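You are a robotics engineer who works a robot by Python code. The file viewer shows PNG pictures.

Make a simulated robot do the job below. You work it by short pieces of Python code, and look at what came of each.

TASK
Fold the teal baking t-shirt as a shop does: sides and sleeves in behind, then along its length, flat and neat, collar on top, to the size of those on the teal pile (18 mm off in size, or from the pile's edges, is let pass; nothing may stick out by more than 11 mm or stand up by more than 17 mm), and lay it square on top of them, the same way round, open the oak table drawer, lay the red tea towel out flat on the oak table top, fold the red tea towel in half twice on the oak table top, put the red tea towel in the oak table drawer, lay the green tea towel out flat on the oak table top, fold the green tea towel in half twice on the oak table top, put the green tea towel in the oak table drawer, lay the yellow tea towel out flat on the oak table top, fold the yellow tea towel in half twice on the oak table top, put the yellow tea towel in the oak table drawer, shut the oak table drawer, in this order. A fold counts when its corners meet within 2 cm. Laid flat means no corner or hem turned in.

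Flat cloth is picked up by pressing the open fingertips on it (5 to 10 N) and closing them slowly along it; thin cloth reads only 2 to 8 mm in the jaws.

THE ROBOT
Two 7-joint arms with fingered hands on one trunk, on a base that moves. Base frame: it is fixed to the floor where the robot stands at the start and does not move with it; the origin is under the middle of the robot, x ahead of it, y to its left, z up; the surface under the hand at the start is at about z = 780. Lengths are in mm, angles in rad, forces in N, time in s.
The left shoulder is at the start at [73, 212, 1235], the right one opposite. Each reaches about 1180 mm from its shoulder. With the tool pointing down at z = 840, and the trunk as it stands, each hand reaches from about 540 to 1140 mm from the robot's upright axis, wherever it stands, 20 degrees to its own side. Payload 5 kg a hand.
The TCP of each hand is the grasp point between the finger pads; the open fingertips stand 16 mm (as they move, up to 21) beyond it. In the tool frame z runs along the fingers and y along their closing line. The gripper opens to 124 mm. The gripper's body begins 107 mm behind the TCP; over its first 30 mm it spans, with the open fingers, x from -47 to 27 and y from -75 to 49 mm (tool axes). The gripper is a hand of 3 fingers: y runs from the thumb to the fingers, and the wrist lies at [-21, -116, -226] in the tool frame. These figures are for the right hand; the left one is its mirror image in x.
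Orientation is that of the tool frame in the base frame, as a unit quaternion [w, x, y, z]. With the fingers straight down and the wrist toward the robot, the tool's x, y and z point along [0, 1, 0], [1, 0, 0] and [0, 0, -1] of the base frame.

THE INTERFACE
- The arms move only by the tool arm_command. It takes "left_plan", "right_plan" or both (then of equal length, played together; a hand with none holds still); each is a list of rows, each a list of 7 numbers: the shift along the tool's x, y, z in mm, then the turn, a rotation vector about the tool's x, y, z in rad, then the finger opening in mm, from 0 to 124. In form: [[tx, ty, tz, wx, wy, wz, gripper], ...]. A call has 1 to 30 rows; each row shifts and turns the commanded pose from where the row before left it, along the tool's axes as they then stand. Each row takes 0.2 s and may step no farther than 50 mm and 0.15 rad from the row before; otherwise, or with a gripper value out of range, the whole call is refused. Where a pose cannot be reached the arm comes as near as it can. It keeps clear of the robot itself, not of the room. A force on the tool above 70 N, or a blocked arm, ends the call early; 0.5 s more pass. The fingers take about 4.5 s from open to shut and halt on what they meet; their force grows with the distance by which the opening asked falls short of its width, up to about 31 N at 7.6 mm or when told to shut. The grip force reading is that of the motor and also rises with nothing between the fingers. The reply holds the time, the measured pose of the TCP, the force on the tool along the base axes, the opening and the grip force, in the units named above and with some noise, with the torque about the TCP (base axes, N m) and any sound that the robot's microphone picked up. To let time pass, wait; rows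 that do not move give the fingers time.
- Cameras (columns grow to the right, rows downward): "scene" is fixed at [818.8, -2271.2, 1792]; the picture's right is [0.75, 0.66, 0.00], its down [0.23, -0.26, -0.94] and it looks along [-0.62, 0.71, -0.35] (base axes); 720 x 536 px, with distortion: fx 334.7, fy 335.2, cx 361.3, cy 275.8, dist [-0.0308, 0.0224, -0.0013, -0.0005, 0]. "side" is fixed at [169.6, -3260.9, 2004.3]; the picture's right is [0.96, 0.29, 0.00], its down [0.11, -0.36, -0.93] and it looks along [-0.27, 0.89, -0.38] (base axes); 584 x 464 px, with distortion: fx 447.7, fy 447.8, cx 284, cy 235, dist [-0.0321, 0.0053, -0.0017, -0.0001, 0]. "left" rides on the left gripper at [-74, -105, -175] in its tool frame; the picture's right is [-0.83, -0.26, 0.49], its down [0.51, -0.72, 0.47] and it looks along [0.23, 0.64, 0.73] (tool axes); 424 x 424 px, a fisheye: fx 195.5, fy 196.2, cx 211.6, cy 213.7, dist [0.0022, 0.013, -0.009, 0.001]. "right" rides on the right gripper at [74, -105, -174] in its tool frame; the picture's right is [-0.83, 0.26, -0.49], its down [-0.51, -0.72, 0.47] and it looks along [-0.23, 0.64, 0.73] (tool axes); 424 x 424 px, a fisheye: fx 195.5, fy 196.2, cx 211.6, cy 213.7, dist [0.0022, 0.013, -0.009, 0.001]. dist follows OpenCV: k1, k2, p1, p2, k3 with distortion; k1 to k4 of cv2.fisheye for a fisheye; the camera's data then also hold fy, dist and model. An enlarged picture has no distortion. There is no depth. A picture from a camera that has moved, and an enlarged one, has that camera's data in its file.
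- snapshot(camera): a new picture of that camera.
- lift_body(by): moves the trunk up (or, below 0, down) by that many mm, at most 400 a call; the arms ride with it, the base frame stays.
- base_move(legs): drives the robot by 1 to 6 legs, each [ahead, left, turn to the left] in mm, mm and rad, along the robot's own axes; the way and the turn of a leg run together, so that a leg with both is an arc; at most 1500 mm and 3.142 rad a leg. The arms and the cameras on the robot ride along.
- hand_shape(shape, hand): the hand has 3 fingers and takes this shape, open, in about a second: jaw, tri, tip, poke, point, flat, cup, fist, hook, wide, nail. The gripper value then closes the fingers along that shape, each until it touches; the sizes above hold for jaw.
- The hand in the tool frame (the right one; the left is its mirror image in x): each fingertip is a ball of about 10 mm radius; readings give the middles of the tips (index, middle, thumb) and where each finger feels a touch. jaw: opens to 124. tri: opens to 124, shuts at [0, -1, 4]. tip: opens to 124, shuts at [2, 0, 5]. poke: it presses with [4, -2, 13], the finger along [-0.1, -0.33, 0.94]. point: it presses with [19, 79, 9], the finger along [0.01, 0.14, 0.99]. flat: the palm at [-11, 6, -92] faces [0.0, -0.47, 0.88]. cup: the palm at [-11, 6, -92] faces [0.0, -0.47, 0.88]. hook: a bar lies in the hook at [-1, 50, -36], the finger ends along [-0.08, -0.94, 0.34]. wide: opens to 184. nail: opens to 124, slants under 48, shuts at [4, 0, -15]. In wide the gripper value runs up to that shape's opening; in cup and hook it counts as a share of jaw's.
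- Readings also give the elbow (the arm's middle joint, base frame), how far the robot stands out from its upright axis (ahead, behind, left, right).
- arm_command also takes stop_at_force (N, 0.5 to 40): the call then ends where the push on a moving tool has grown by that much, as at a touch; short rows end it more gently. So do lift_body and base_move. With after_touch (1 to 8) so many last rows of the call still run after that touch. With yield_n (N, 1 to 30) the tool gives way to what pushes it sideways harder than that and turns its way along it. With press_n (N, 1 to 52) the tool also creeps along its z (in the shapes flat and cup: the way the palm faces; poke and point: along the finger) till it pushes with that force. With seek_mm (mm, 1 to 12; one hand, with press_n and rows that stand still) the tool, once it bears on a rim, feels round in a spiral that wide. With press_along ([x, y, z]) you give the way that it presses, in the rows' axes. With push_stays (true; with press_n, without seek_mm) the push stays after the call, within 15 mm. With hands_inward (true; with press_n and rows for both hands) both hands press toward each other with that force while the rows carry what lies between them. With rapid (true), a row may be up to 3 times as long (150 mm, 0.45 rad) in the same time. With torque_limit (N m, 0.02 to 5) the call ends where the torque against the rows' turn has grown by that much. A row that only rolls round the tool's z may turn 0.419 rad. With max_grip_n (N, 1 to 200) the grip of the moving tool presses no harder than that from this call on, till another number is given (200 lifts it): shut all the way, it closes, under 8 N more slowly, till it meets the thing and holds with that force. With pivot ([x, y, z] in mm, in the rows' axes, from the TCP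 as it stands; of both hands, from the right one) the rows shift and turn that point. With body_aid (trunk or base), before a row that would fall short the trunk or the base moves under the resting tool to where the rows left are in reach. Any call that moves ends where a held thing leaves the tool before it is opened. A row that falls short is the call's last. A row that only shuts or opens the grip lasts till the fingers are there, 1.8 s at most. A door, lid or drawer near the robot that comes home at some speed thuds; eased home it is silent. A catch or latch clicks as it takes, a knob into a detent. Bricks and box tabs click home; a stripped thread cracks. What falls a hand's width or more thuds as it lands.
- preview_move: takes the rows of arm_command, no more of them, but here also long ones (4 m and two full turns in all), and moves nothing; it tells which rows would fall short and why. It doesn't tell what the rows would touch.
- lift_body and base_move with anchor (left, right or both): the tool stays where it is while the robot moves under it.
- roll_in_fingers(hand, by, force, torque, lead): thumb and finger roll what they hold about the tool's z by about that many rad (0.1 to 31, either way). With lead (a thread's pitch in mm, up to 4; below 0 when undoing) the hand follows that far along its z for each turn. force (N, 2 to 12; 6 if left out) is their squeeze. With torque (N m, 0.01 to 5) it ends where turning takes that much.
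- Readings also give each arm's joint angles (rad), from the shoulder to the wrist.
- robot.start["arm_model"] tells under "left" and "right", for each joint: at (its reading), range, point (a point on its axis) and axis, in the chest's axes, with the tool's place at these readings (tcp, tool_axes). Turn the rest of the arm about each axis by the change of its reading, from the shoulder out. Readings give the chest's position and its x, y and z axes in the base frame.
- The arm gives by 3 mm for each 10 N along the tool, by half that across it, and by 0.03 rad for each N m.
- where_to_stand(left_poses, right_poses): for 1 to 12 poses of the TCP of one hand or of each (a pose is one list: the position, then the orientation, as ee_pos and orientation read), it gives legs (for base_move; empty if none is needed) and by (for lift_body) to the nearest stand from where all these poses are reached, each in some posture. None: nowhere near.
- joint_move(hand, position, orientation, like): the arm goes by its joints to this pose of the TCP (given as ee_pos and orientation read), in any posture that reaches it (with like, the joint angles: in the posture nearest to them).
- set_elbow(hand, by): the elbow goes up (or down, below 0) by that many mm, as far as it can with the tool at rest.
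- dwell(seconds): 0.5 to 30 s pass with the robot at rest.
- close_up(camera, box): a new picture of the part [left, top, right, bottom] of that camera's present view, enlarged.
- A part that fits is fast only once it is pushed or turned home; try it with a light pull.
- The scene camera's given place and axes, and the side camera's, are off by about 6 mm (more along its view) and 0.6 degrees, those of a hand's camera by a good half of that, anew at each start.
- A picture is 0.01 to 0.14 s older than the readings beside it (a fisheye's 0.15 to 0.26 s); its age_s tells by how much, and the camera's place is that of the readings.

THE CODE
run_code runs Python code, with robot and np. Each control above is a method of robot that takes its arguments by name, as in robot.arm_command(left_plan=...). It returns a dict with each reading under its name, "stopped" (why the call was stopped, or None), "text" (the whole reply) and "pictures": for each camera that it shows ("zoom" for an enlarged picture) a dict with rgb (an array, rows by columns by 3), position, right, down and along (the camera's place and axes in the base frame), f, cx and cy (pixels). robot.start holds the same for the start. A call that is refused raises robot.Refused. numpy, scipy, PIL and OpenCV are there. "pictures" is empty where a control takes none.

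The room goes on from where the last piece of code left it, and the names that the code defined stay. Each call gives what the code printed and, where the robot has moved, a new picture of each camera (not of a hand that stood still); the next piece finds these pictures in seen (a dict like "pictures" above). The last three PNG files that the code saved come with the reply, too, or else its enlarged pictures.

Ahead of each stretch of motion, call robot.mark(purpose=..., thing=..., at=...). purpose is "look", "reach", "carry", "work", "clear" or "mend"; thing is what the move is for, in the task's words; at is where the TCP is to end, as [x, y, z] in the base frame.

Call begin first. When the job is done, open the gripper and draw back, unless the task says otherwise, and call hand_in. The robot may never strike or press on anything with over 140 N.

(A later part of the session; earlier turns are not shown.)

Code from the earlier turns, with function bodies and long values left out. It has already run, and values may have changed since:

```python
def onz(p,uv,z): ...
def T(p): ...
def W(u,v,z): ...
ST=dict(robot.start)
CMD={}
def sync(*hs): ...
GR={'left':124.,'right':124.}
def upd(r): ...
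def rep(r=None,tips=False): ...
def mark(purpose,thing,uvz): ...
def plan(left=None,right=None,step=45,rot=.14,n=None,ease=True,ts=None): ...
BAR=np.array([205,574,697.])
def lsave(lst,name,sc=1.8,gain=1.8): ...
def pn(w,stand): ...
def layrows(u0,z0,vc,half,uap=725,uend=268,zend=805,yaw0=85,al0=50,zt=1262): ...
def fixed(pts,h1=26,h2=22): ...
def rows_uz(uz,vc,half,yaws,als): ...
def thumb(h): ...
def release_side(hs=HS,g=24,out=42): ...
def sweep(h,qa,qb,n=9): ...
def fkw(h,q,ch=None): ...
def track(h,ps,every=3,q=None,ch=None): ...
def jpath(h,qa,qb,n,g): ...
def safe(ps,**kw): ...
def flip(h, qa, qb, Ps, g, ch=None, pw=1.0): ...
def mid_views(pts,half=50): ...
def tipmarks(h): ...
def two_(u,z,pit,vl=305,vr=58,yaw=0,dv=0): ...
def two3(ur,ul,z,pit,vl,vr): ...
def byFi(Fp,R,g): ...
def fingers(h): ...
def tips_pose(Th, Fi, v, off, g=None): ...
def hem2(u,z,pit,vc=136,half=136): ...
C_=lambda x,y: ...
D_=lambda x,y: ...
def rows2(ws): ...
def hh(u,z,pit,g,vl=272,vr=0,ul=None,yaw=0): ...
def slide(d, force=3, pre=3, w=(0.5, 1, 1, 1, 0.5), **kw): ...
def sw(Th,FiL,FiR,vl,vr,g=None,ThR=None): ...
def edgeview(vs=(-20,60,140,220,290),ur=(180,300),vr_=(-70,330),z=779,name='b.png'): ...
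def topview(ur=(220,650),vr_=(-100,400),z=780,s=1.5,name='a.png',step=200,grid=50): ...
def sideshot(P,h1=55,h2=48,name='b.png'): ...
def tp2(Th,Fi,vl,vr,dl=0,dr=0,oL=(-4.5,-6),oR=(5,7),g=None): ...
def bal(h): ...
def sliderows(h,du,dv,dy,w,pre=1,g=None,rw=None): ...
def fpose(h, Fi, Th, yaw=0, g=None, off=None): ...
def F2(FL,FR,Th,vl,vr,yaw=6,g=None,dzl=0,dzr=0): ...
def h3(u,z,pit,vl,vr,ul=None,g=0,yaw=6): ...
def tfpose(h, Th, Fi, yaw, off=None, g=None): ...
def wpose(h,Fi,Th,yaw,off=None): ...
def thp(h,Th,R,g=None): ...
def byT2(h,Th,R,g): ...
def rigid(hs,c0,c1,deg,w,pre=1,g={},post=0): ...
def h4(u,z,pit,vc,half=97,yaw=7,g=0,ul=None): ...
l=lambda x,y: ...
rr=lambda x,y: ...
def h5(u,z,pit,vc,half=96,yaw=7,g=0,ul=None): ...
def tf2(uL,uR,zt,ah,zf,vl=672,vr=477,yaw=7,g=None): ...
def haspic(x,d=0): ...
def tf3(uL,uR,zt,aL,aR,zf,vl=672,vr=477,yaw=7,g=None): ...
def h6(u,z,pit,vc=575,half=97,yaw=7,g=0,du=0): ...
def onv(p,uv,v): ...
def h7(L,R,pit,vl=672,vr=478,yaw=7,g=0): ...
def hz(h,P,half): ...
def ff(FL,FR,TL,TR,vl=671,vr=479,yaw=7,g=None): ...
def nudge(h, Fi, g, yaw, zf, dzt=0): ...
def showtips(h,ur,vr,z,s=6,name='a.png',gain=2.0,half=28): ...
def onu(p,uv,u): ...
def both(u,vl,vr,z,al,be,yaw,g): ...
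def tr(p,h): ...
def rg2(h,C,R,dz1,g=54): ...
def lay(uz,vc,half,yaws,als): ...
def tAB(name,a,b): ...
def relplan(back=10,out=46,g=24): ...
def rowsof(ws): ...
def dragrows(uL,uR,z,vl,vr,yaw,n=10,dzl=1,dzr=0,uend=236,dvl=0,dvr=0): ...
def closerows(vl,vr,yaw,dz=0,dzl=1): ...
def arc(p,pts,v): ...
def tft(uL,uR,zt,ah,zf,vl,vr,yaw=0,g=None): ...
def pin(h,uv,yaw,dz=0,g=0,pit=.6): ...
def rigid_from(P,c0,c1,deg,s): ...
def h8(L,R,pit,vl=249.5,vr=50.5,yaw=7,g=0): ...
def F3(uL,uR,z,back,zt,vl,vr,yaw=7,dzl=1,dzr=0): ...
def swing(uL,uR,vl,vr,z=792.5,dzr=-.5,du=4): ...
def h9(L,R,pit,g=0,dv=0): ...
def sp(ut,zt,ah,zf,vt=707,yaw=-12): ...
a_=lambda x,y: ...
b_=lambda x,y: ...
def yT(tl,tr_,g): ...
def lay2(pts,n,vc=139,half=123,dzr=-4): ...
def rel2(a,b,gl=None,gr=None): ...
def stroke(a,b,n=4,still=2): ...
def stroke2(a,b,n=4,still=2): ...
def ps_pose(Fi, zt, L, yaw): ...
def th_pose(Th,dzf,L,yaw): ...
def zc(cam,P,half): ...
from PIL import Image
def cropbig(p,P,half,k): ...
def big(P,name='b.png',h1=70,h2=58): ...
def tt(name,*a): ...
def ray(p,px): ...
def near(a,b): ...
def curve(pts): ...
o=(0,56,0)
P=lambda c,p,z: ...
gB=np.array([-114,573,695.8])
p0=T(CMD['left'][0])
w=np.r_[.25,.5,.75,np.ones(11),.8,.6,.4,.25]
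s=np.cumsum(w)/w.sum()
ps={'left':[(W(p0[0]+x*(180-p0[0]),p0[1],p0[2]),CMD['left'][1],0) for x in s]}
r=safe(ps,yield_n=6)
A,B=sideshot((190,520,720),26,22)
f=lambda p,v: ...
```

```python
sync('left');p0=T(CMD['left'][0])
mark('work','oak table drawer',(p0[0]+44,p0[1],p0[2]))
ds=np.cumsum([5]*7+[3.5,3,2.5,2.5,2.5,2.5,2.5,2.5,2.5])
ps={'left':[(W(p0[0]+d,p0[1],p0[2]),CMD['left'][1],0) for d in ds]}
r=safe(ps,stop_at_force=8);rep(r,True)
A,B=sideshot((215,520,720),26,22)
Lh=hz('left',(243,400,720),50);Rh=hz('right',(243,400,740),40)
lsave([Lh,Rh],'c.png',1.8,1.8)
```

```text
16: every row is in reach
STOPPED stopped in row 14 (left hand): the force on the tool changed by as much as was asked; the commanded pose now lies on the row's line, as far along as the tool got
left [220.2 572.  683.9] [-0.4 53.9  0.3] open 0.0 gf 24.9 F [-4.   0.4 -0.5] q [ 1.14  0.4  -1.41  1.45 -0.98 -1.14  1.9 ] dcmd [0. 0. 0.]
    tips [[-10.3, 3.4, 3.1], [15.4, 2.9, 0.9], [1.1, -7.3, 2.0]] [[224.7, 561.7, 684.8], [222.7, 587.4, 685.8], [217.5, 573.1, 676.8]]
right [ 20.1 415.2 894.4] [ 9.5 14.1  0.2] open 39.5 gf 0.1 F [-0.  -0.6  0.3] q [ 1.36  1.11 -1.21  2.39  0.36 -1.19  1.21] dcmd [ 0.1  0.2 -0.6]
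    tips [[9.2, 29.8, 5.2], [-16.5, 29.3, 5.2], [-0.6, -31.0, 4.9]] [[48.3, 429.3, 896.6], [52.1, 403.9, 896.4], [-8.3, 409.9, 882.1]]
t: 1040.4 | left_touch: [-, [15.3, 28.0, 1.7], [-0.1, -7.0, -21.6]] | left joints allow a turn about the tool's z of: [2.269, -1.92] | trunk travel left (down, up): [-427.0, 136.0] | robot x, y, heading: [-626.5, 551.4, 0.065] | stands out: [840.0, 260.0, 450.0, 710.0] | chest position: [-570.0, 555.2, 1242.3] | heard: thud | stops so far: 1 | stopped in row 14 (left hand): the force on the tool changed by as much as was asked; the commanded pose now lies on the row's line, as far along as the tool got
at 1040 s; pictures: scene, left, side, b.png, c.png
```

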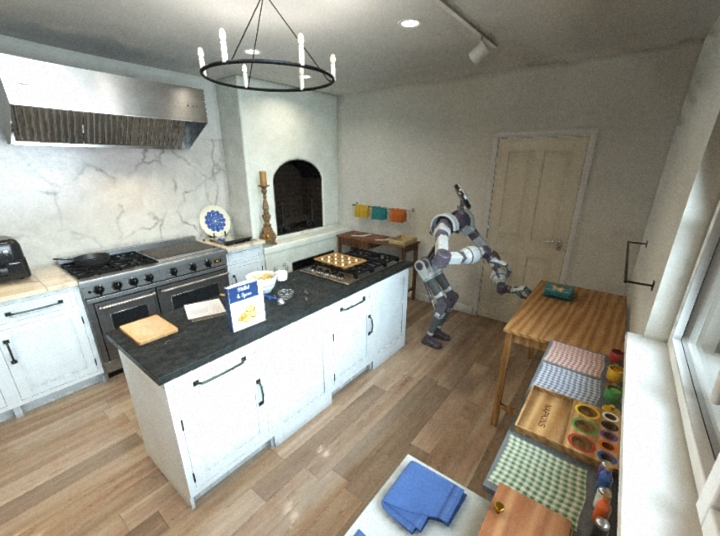

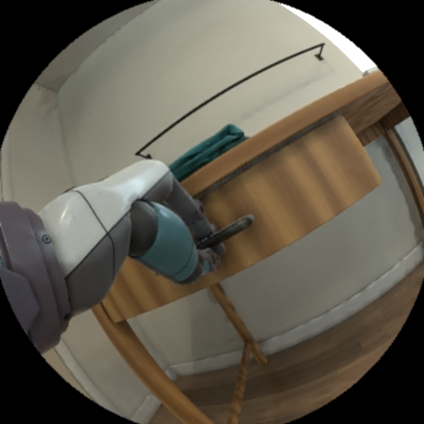

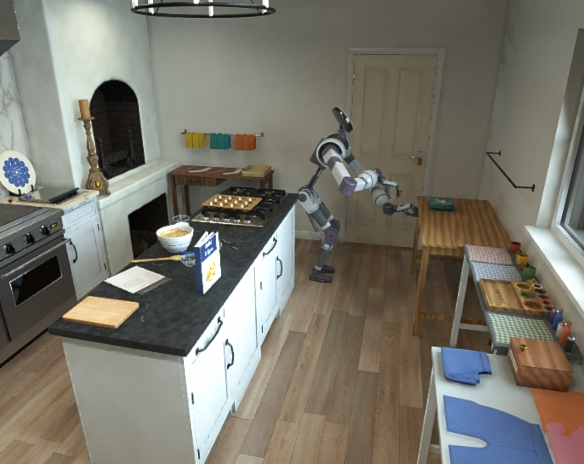

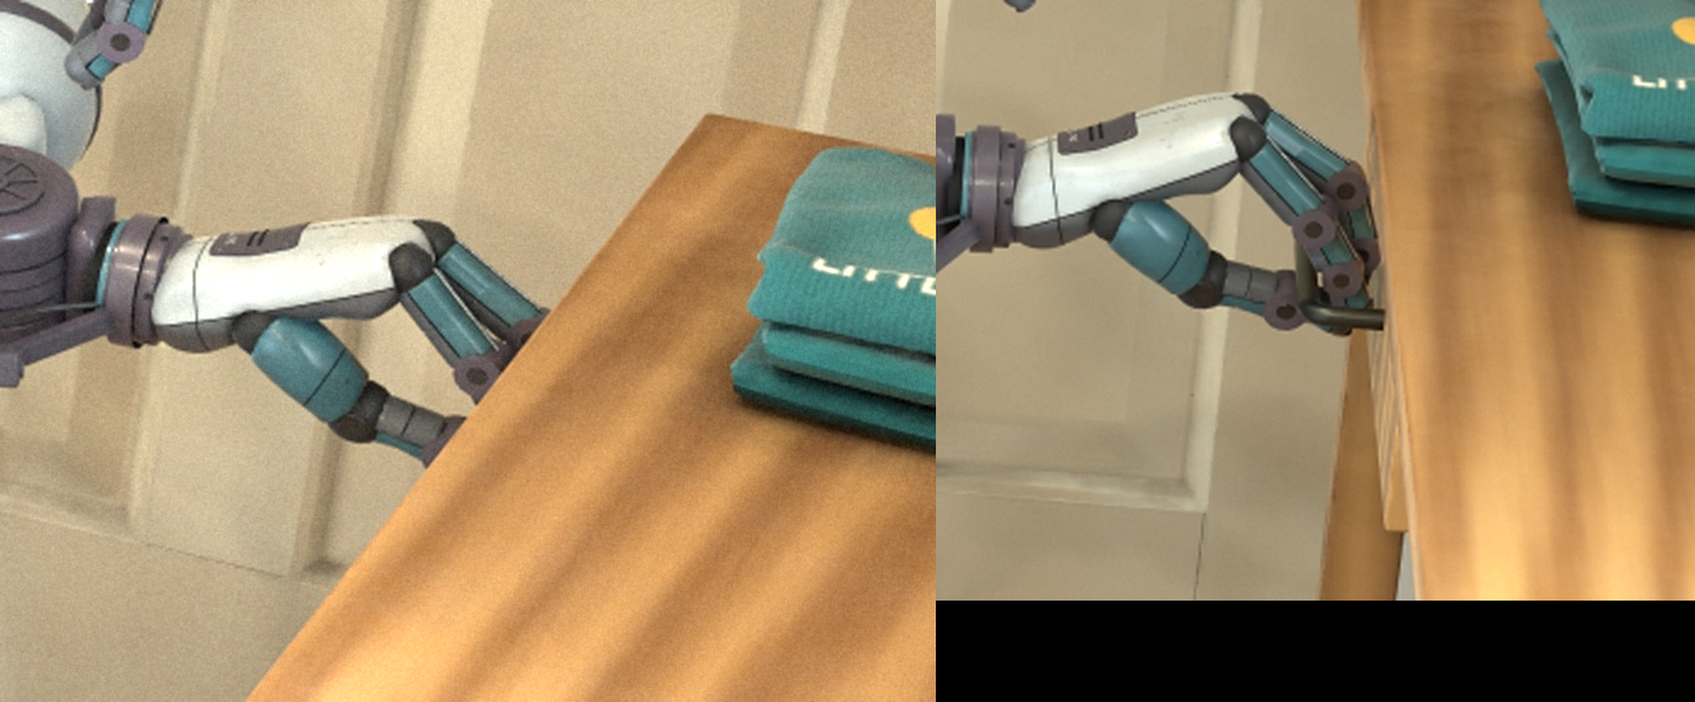

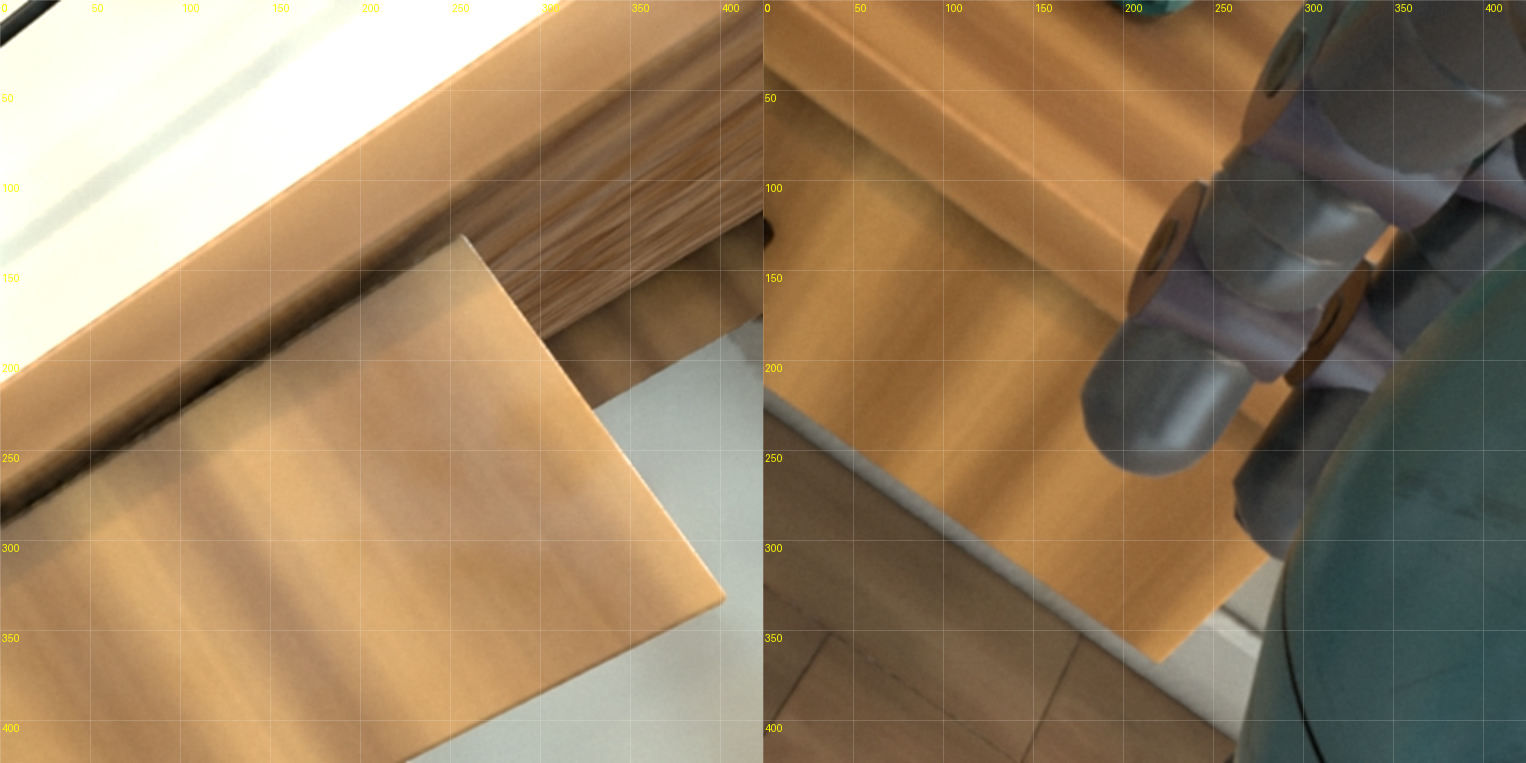

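```python
print('bar',onv(B,((1305-936)/1.3,295/1.3),540).round(1))
sync('left');p0=T(CMD['left'][0]);R0=CMD['left'][1];zz=T(R0[:,2])
mark('clear','oak table drawer',(60,620,860))
ps={'left':[(W(*(p0-d*zz)),R0,g) for d,g in ((1.5,9),(4,14),(7,19),(10.5,19),(10.5,23))]}
r=safe(ps);rep(r,True);print(bal('left'))
A,B=sideshot((215,560,715),20,14)
print('bar',)
```

```text
bar [205.5 540.  699.8]
5: every row is in reach
left [209.9 571.8 690.2] [ 0.  54.1  0. ] open 24.6 gf 0.0 F [-9.2 -1.6 -8.2] q [ 1.13  0.42 -1.41  1.49 -0.98 -1.15  1.88] dcmd [-1.8 -0.2  0.1]
    tips [[-8.9, 20.9, 5.7], [15.2, 21.2, 3.7], [-0.4, -23.1, 3.9]] [[226.8, 562.9, 703.8], [225.3, 587.0, 705.2], [199.5, 571.4, 669.2]]
right [ 20.  415.  894.4] [ 9.5 14.   0.3] open 39.5 gf 0.1 F [ 0.1 -0.6  0.4] q [ 1.36  1.11 -1.21  2.39  0.36 -1.19  1.21] dcmd [ 0.   0.  -0.6]
    tips [[9.2, 29.8, 5.2], [-16.5, 29.3, 5.2], [-0.6, -31.0, 4.9]] [[48.2, 429.1, 896.6], [52.0, 403.7, 896.4], [-8.4, 409.7, 882.1]]
t: 1042.1 | left_touch: [-, [15.3, 53.8, -13.2], -] | left joints allow a turn about the tool's z of: [2.269, -1.745] | trunk travel left (down, up): [-427.0, 136.0] | robot x, y, heading: [-626.7, 551.3, 0.063] | stands out: [840.0, 260.0, 460.0, 710.0] | chest position: [-570.0, 554.9, 1242.2] | stops so far: 1
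(array([-0.388,  0.139, -0.166]), array([ -1.6, -12. ,  -2.7]), [None, [15.3, 53.8, -13.2], None])
bar
at 1042 s; pictures: scene, left, side, b.png
```

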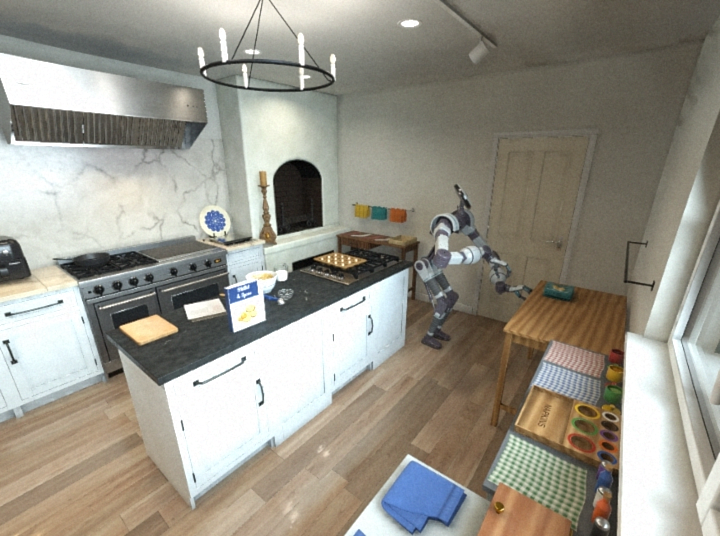

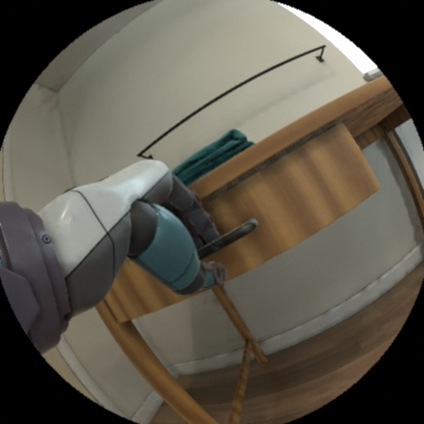

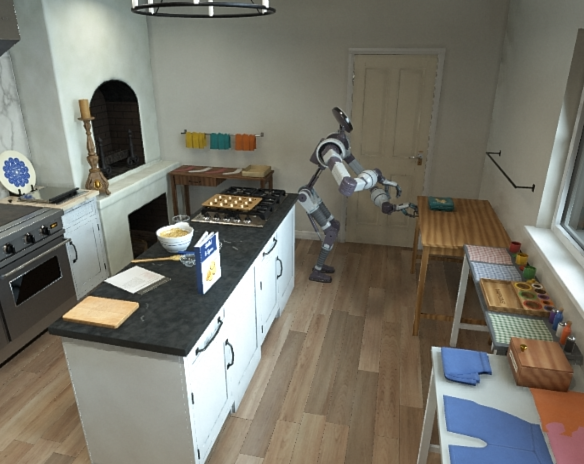

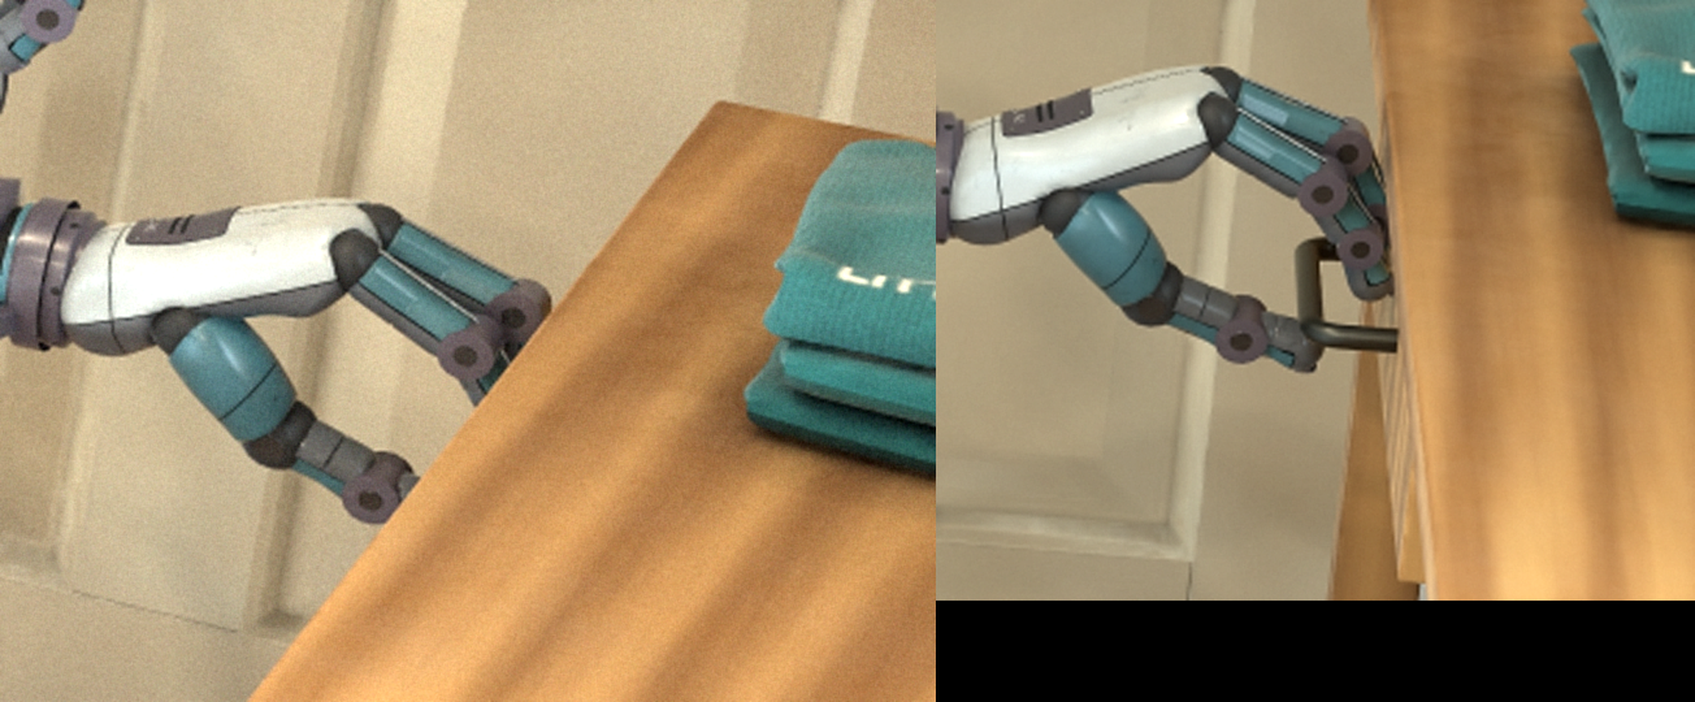

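```python
sync();p0=T(CMD['left'][0]);R0=CMD['left'][1];zz=T(R0[:,2]);p1=p0+[-5,0,0]
wl=[(tuple(p1),R0,23),(tuple(p1-22*zz),R0,23),(tuple(p1-60*zz),(0,53,0),30),((85,615,795),(-4,38,0),50),((25,700,880),(-9,18,0),80)]
wr=[(None,None,40),(None,None,40),(None,None,44),(None,None,58),(None,None,80)]
mark('clear','oak table drawer',wl[-1][0])
ps=plan(left=wl,right=wr,n=17,ts=[0,.8,2.8,5,10.5,17])
track('left',ps['left'],4)
r=safe(ps);rep(r,True)
A,B=sideshot((260,560,740),26,22)
print(ST.get('left_touch'),ST.get('right_touch'))
FX=topview((250,600),(400,750),850,2.0,'c.png')
```

```text
l [174. 572. 712.] [ 0. 54.  0.] [ 1.08  0.46 -1.37  1.63 -0.97 -1.19  1.79] 0 [-260.  980.  870.]
    l [113. 591. 764.] [-2. 44.  0.] [ 1.06  0.59 -1.32  1.94 -0.72 -1.22  1.55] 0 [-280. 1030.  890.]
    l [ 64. 637. 821.] [-6. 32.  0.] [ 1.11  0.75 -1.24  2.21 -0.32 -1.28  1.35] 0 [-290. 1100.  940.]
    l [ 28. 694. 875.] [-9. 19.  0.] [ 1.22  0.92 -1.15  2.37  0.13 -1.31  1.21] 0 [-300. 1160. 1010.]
    l [ 25. 700. 880.] [-9. 18.  0.] [ 1.23  0.94 -1.14  2.38  0.18 -1.31  1.2 ] 0 [-300. 1160. 1020.]
17: every row is in reach
left [ 28.6 700.8 883.4] [-9.3 17.7  0.1] open 77.1 gf 0.0 F [-0.2 -0.6 -0.3] q [ 1.34  0.96 -1.25  2.37  0.2  -1.3   1.26] dcmd [3.6 0.8 3.4]
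    tips [[-9.5, 49.0, 4.9], [14.5, 49.4, 4.6], [1.0, -50.3, 3.7]] [[74.6, 683.7, 893.7], [78.8, 707.3, 894.1], [-17.4, 709.4, 864.5]]
right [ 20.  415.1 894.3] [ 9.5 14.   0.3] open 79.5 gf 0.0 F [ 0.1 -0.5  0.2] q [ 1.36  1.11 -1.21  2.39  0.36 -1.19  1.21] dcmd [ 0.   0.1 -0.1]
    tips [[8.7, 48.5, 4.8], [-15.8, 50.8, 5.4], [0.7, -50.6, 4.0]] [[66.1, 431.7, 901.4], [72.5, 407.9, 901.3], [-27.6, 407.9, 878.2]]
t: 1046.0 | left joints allow a turn about the tool's z of: [4.887, -0.873] | right joints allow a turn about the tool's z of: [1.571, -4.363] | trunk travel left (down, up): [-427.0, 136.0] | robot x, y, heading: [-626.6, 551.3, 0.065] | stands out: [700.0, 260.0, 670.0, 710.0] | chest position: [-569.9, 555.1, 1242.2] | stops so far: 1
[None, [15.3, 53.8, -13.2], None] [[14.2, 36.0, 16.1], None, None]
at 1046 s; pictures: scene, right, left, side, b.png, c.png
```

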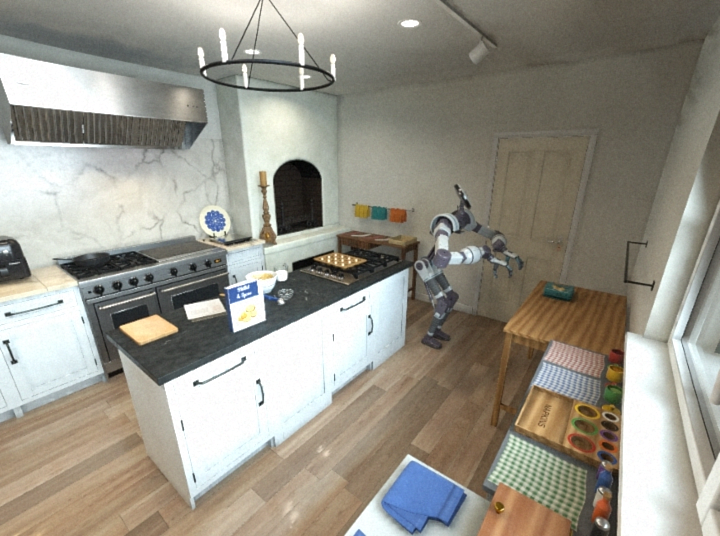

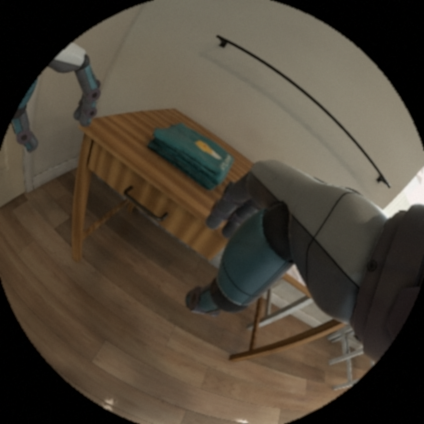

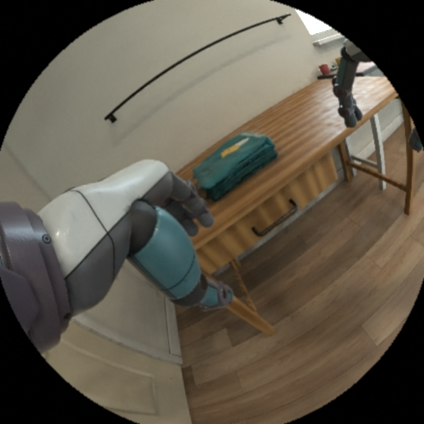

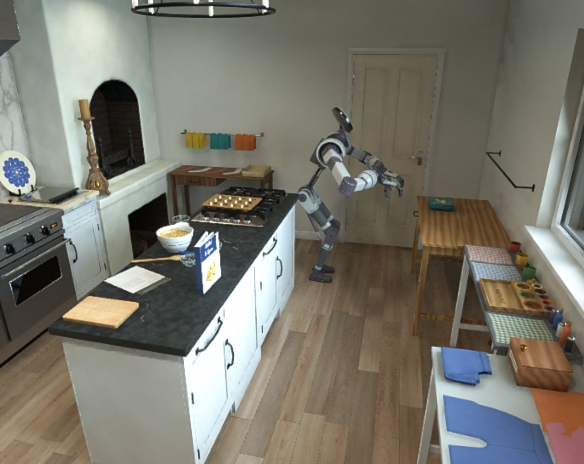

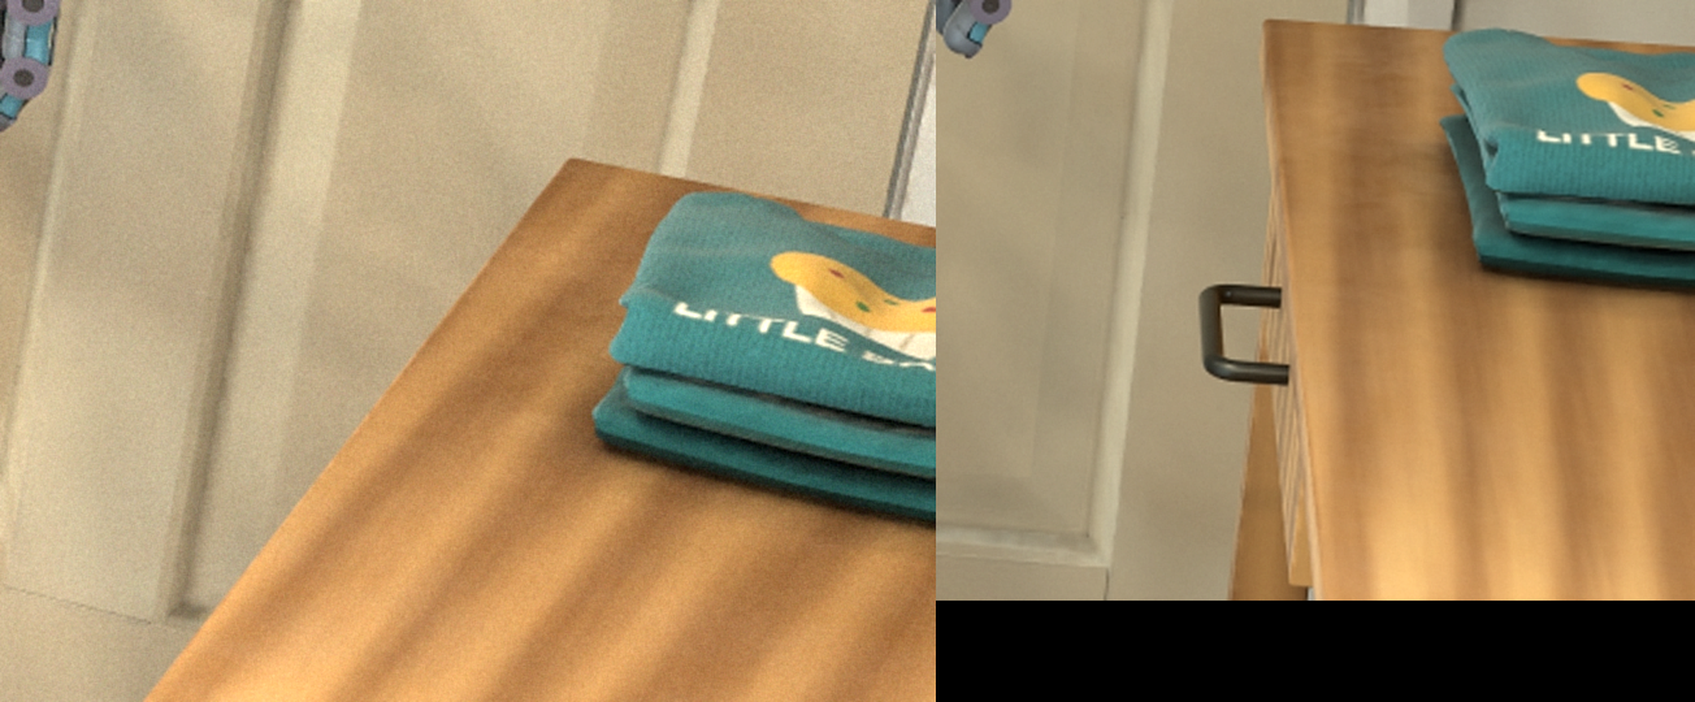

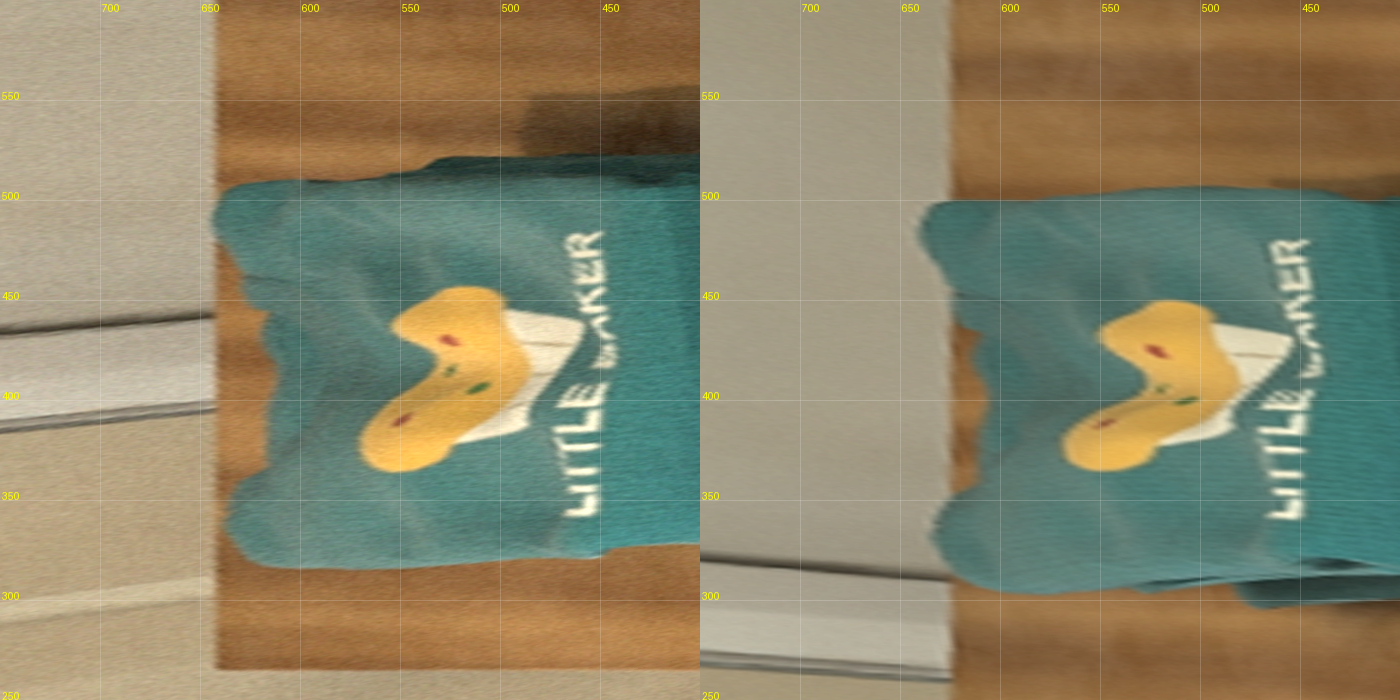

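```python
print('bar',onv(B,((1211-936)/1.3,332/1.3),572).round(1),'at start',BAR)
Lp=hz('left',(410,570,830),50);Rp=hz('right',(410,570,830),50)
lsave([Lp,Rp],'a.png',1.8,2.0)
A,B=sideshot((410,570,820),20,18)
n1=robot.snapshot(camera='scene')['pictures']['scene']['rgb'];n2=robot.snapshot(camera='side')['pictures']['side']['rgb']
s1=robot.start['pictures']['scene']['rgb'];s2=robot.start['pictures']['side']['rgb']
pad=lambda a:np.pad(a,((0,536-a.shape[0]),(0,720-a.shape[1]),(0,0)))
Image.fromarray(np.vstack([np.hstack([s1,n1]),np.hstack([pad(s2),pad(n2)])]).astype('uint8')).save('c.png')
```

```text
bar [206.8 572.  698.8] at start [205. 574. 697.]
at 1046 s; pictures: a.png, b.png, c.png
```

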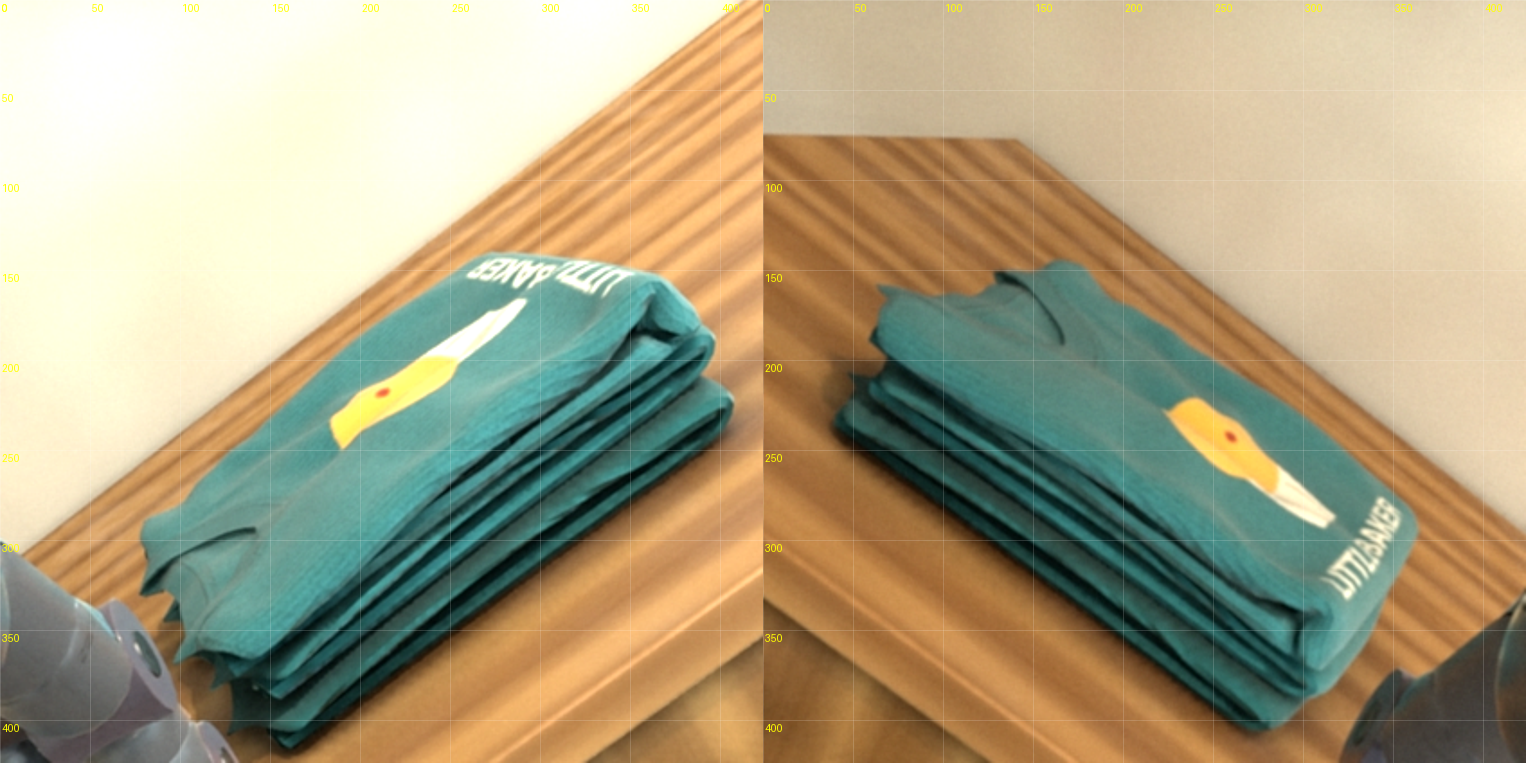

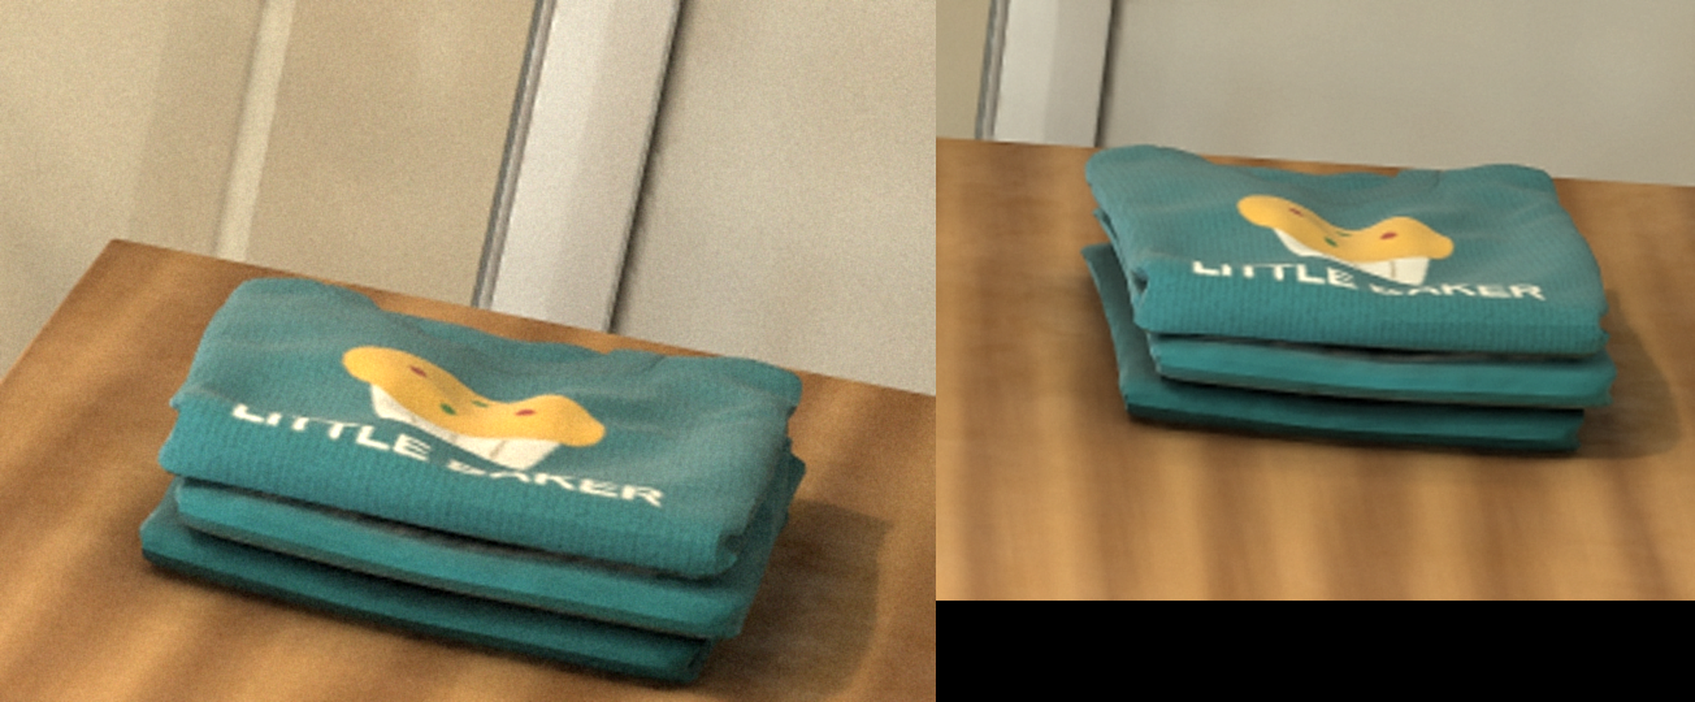

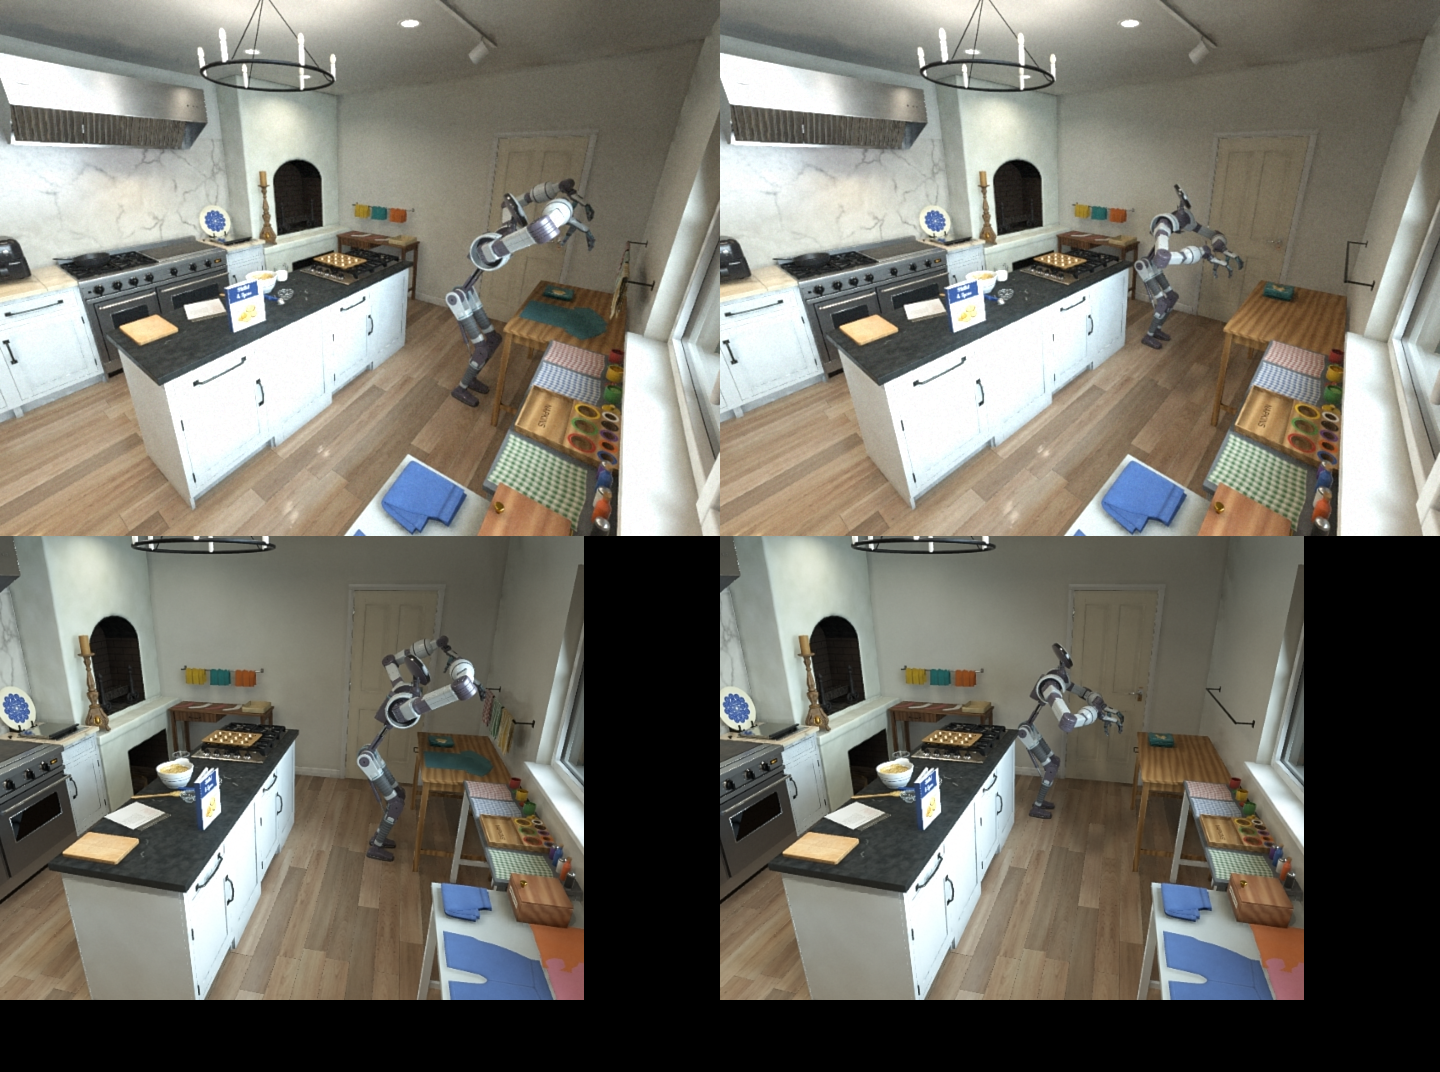

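Request:
hand_in()

```text
Handed in.
```

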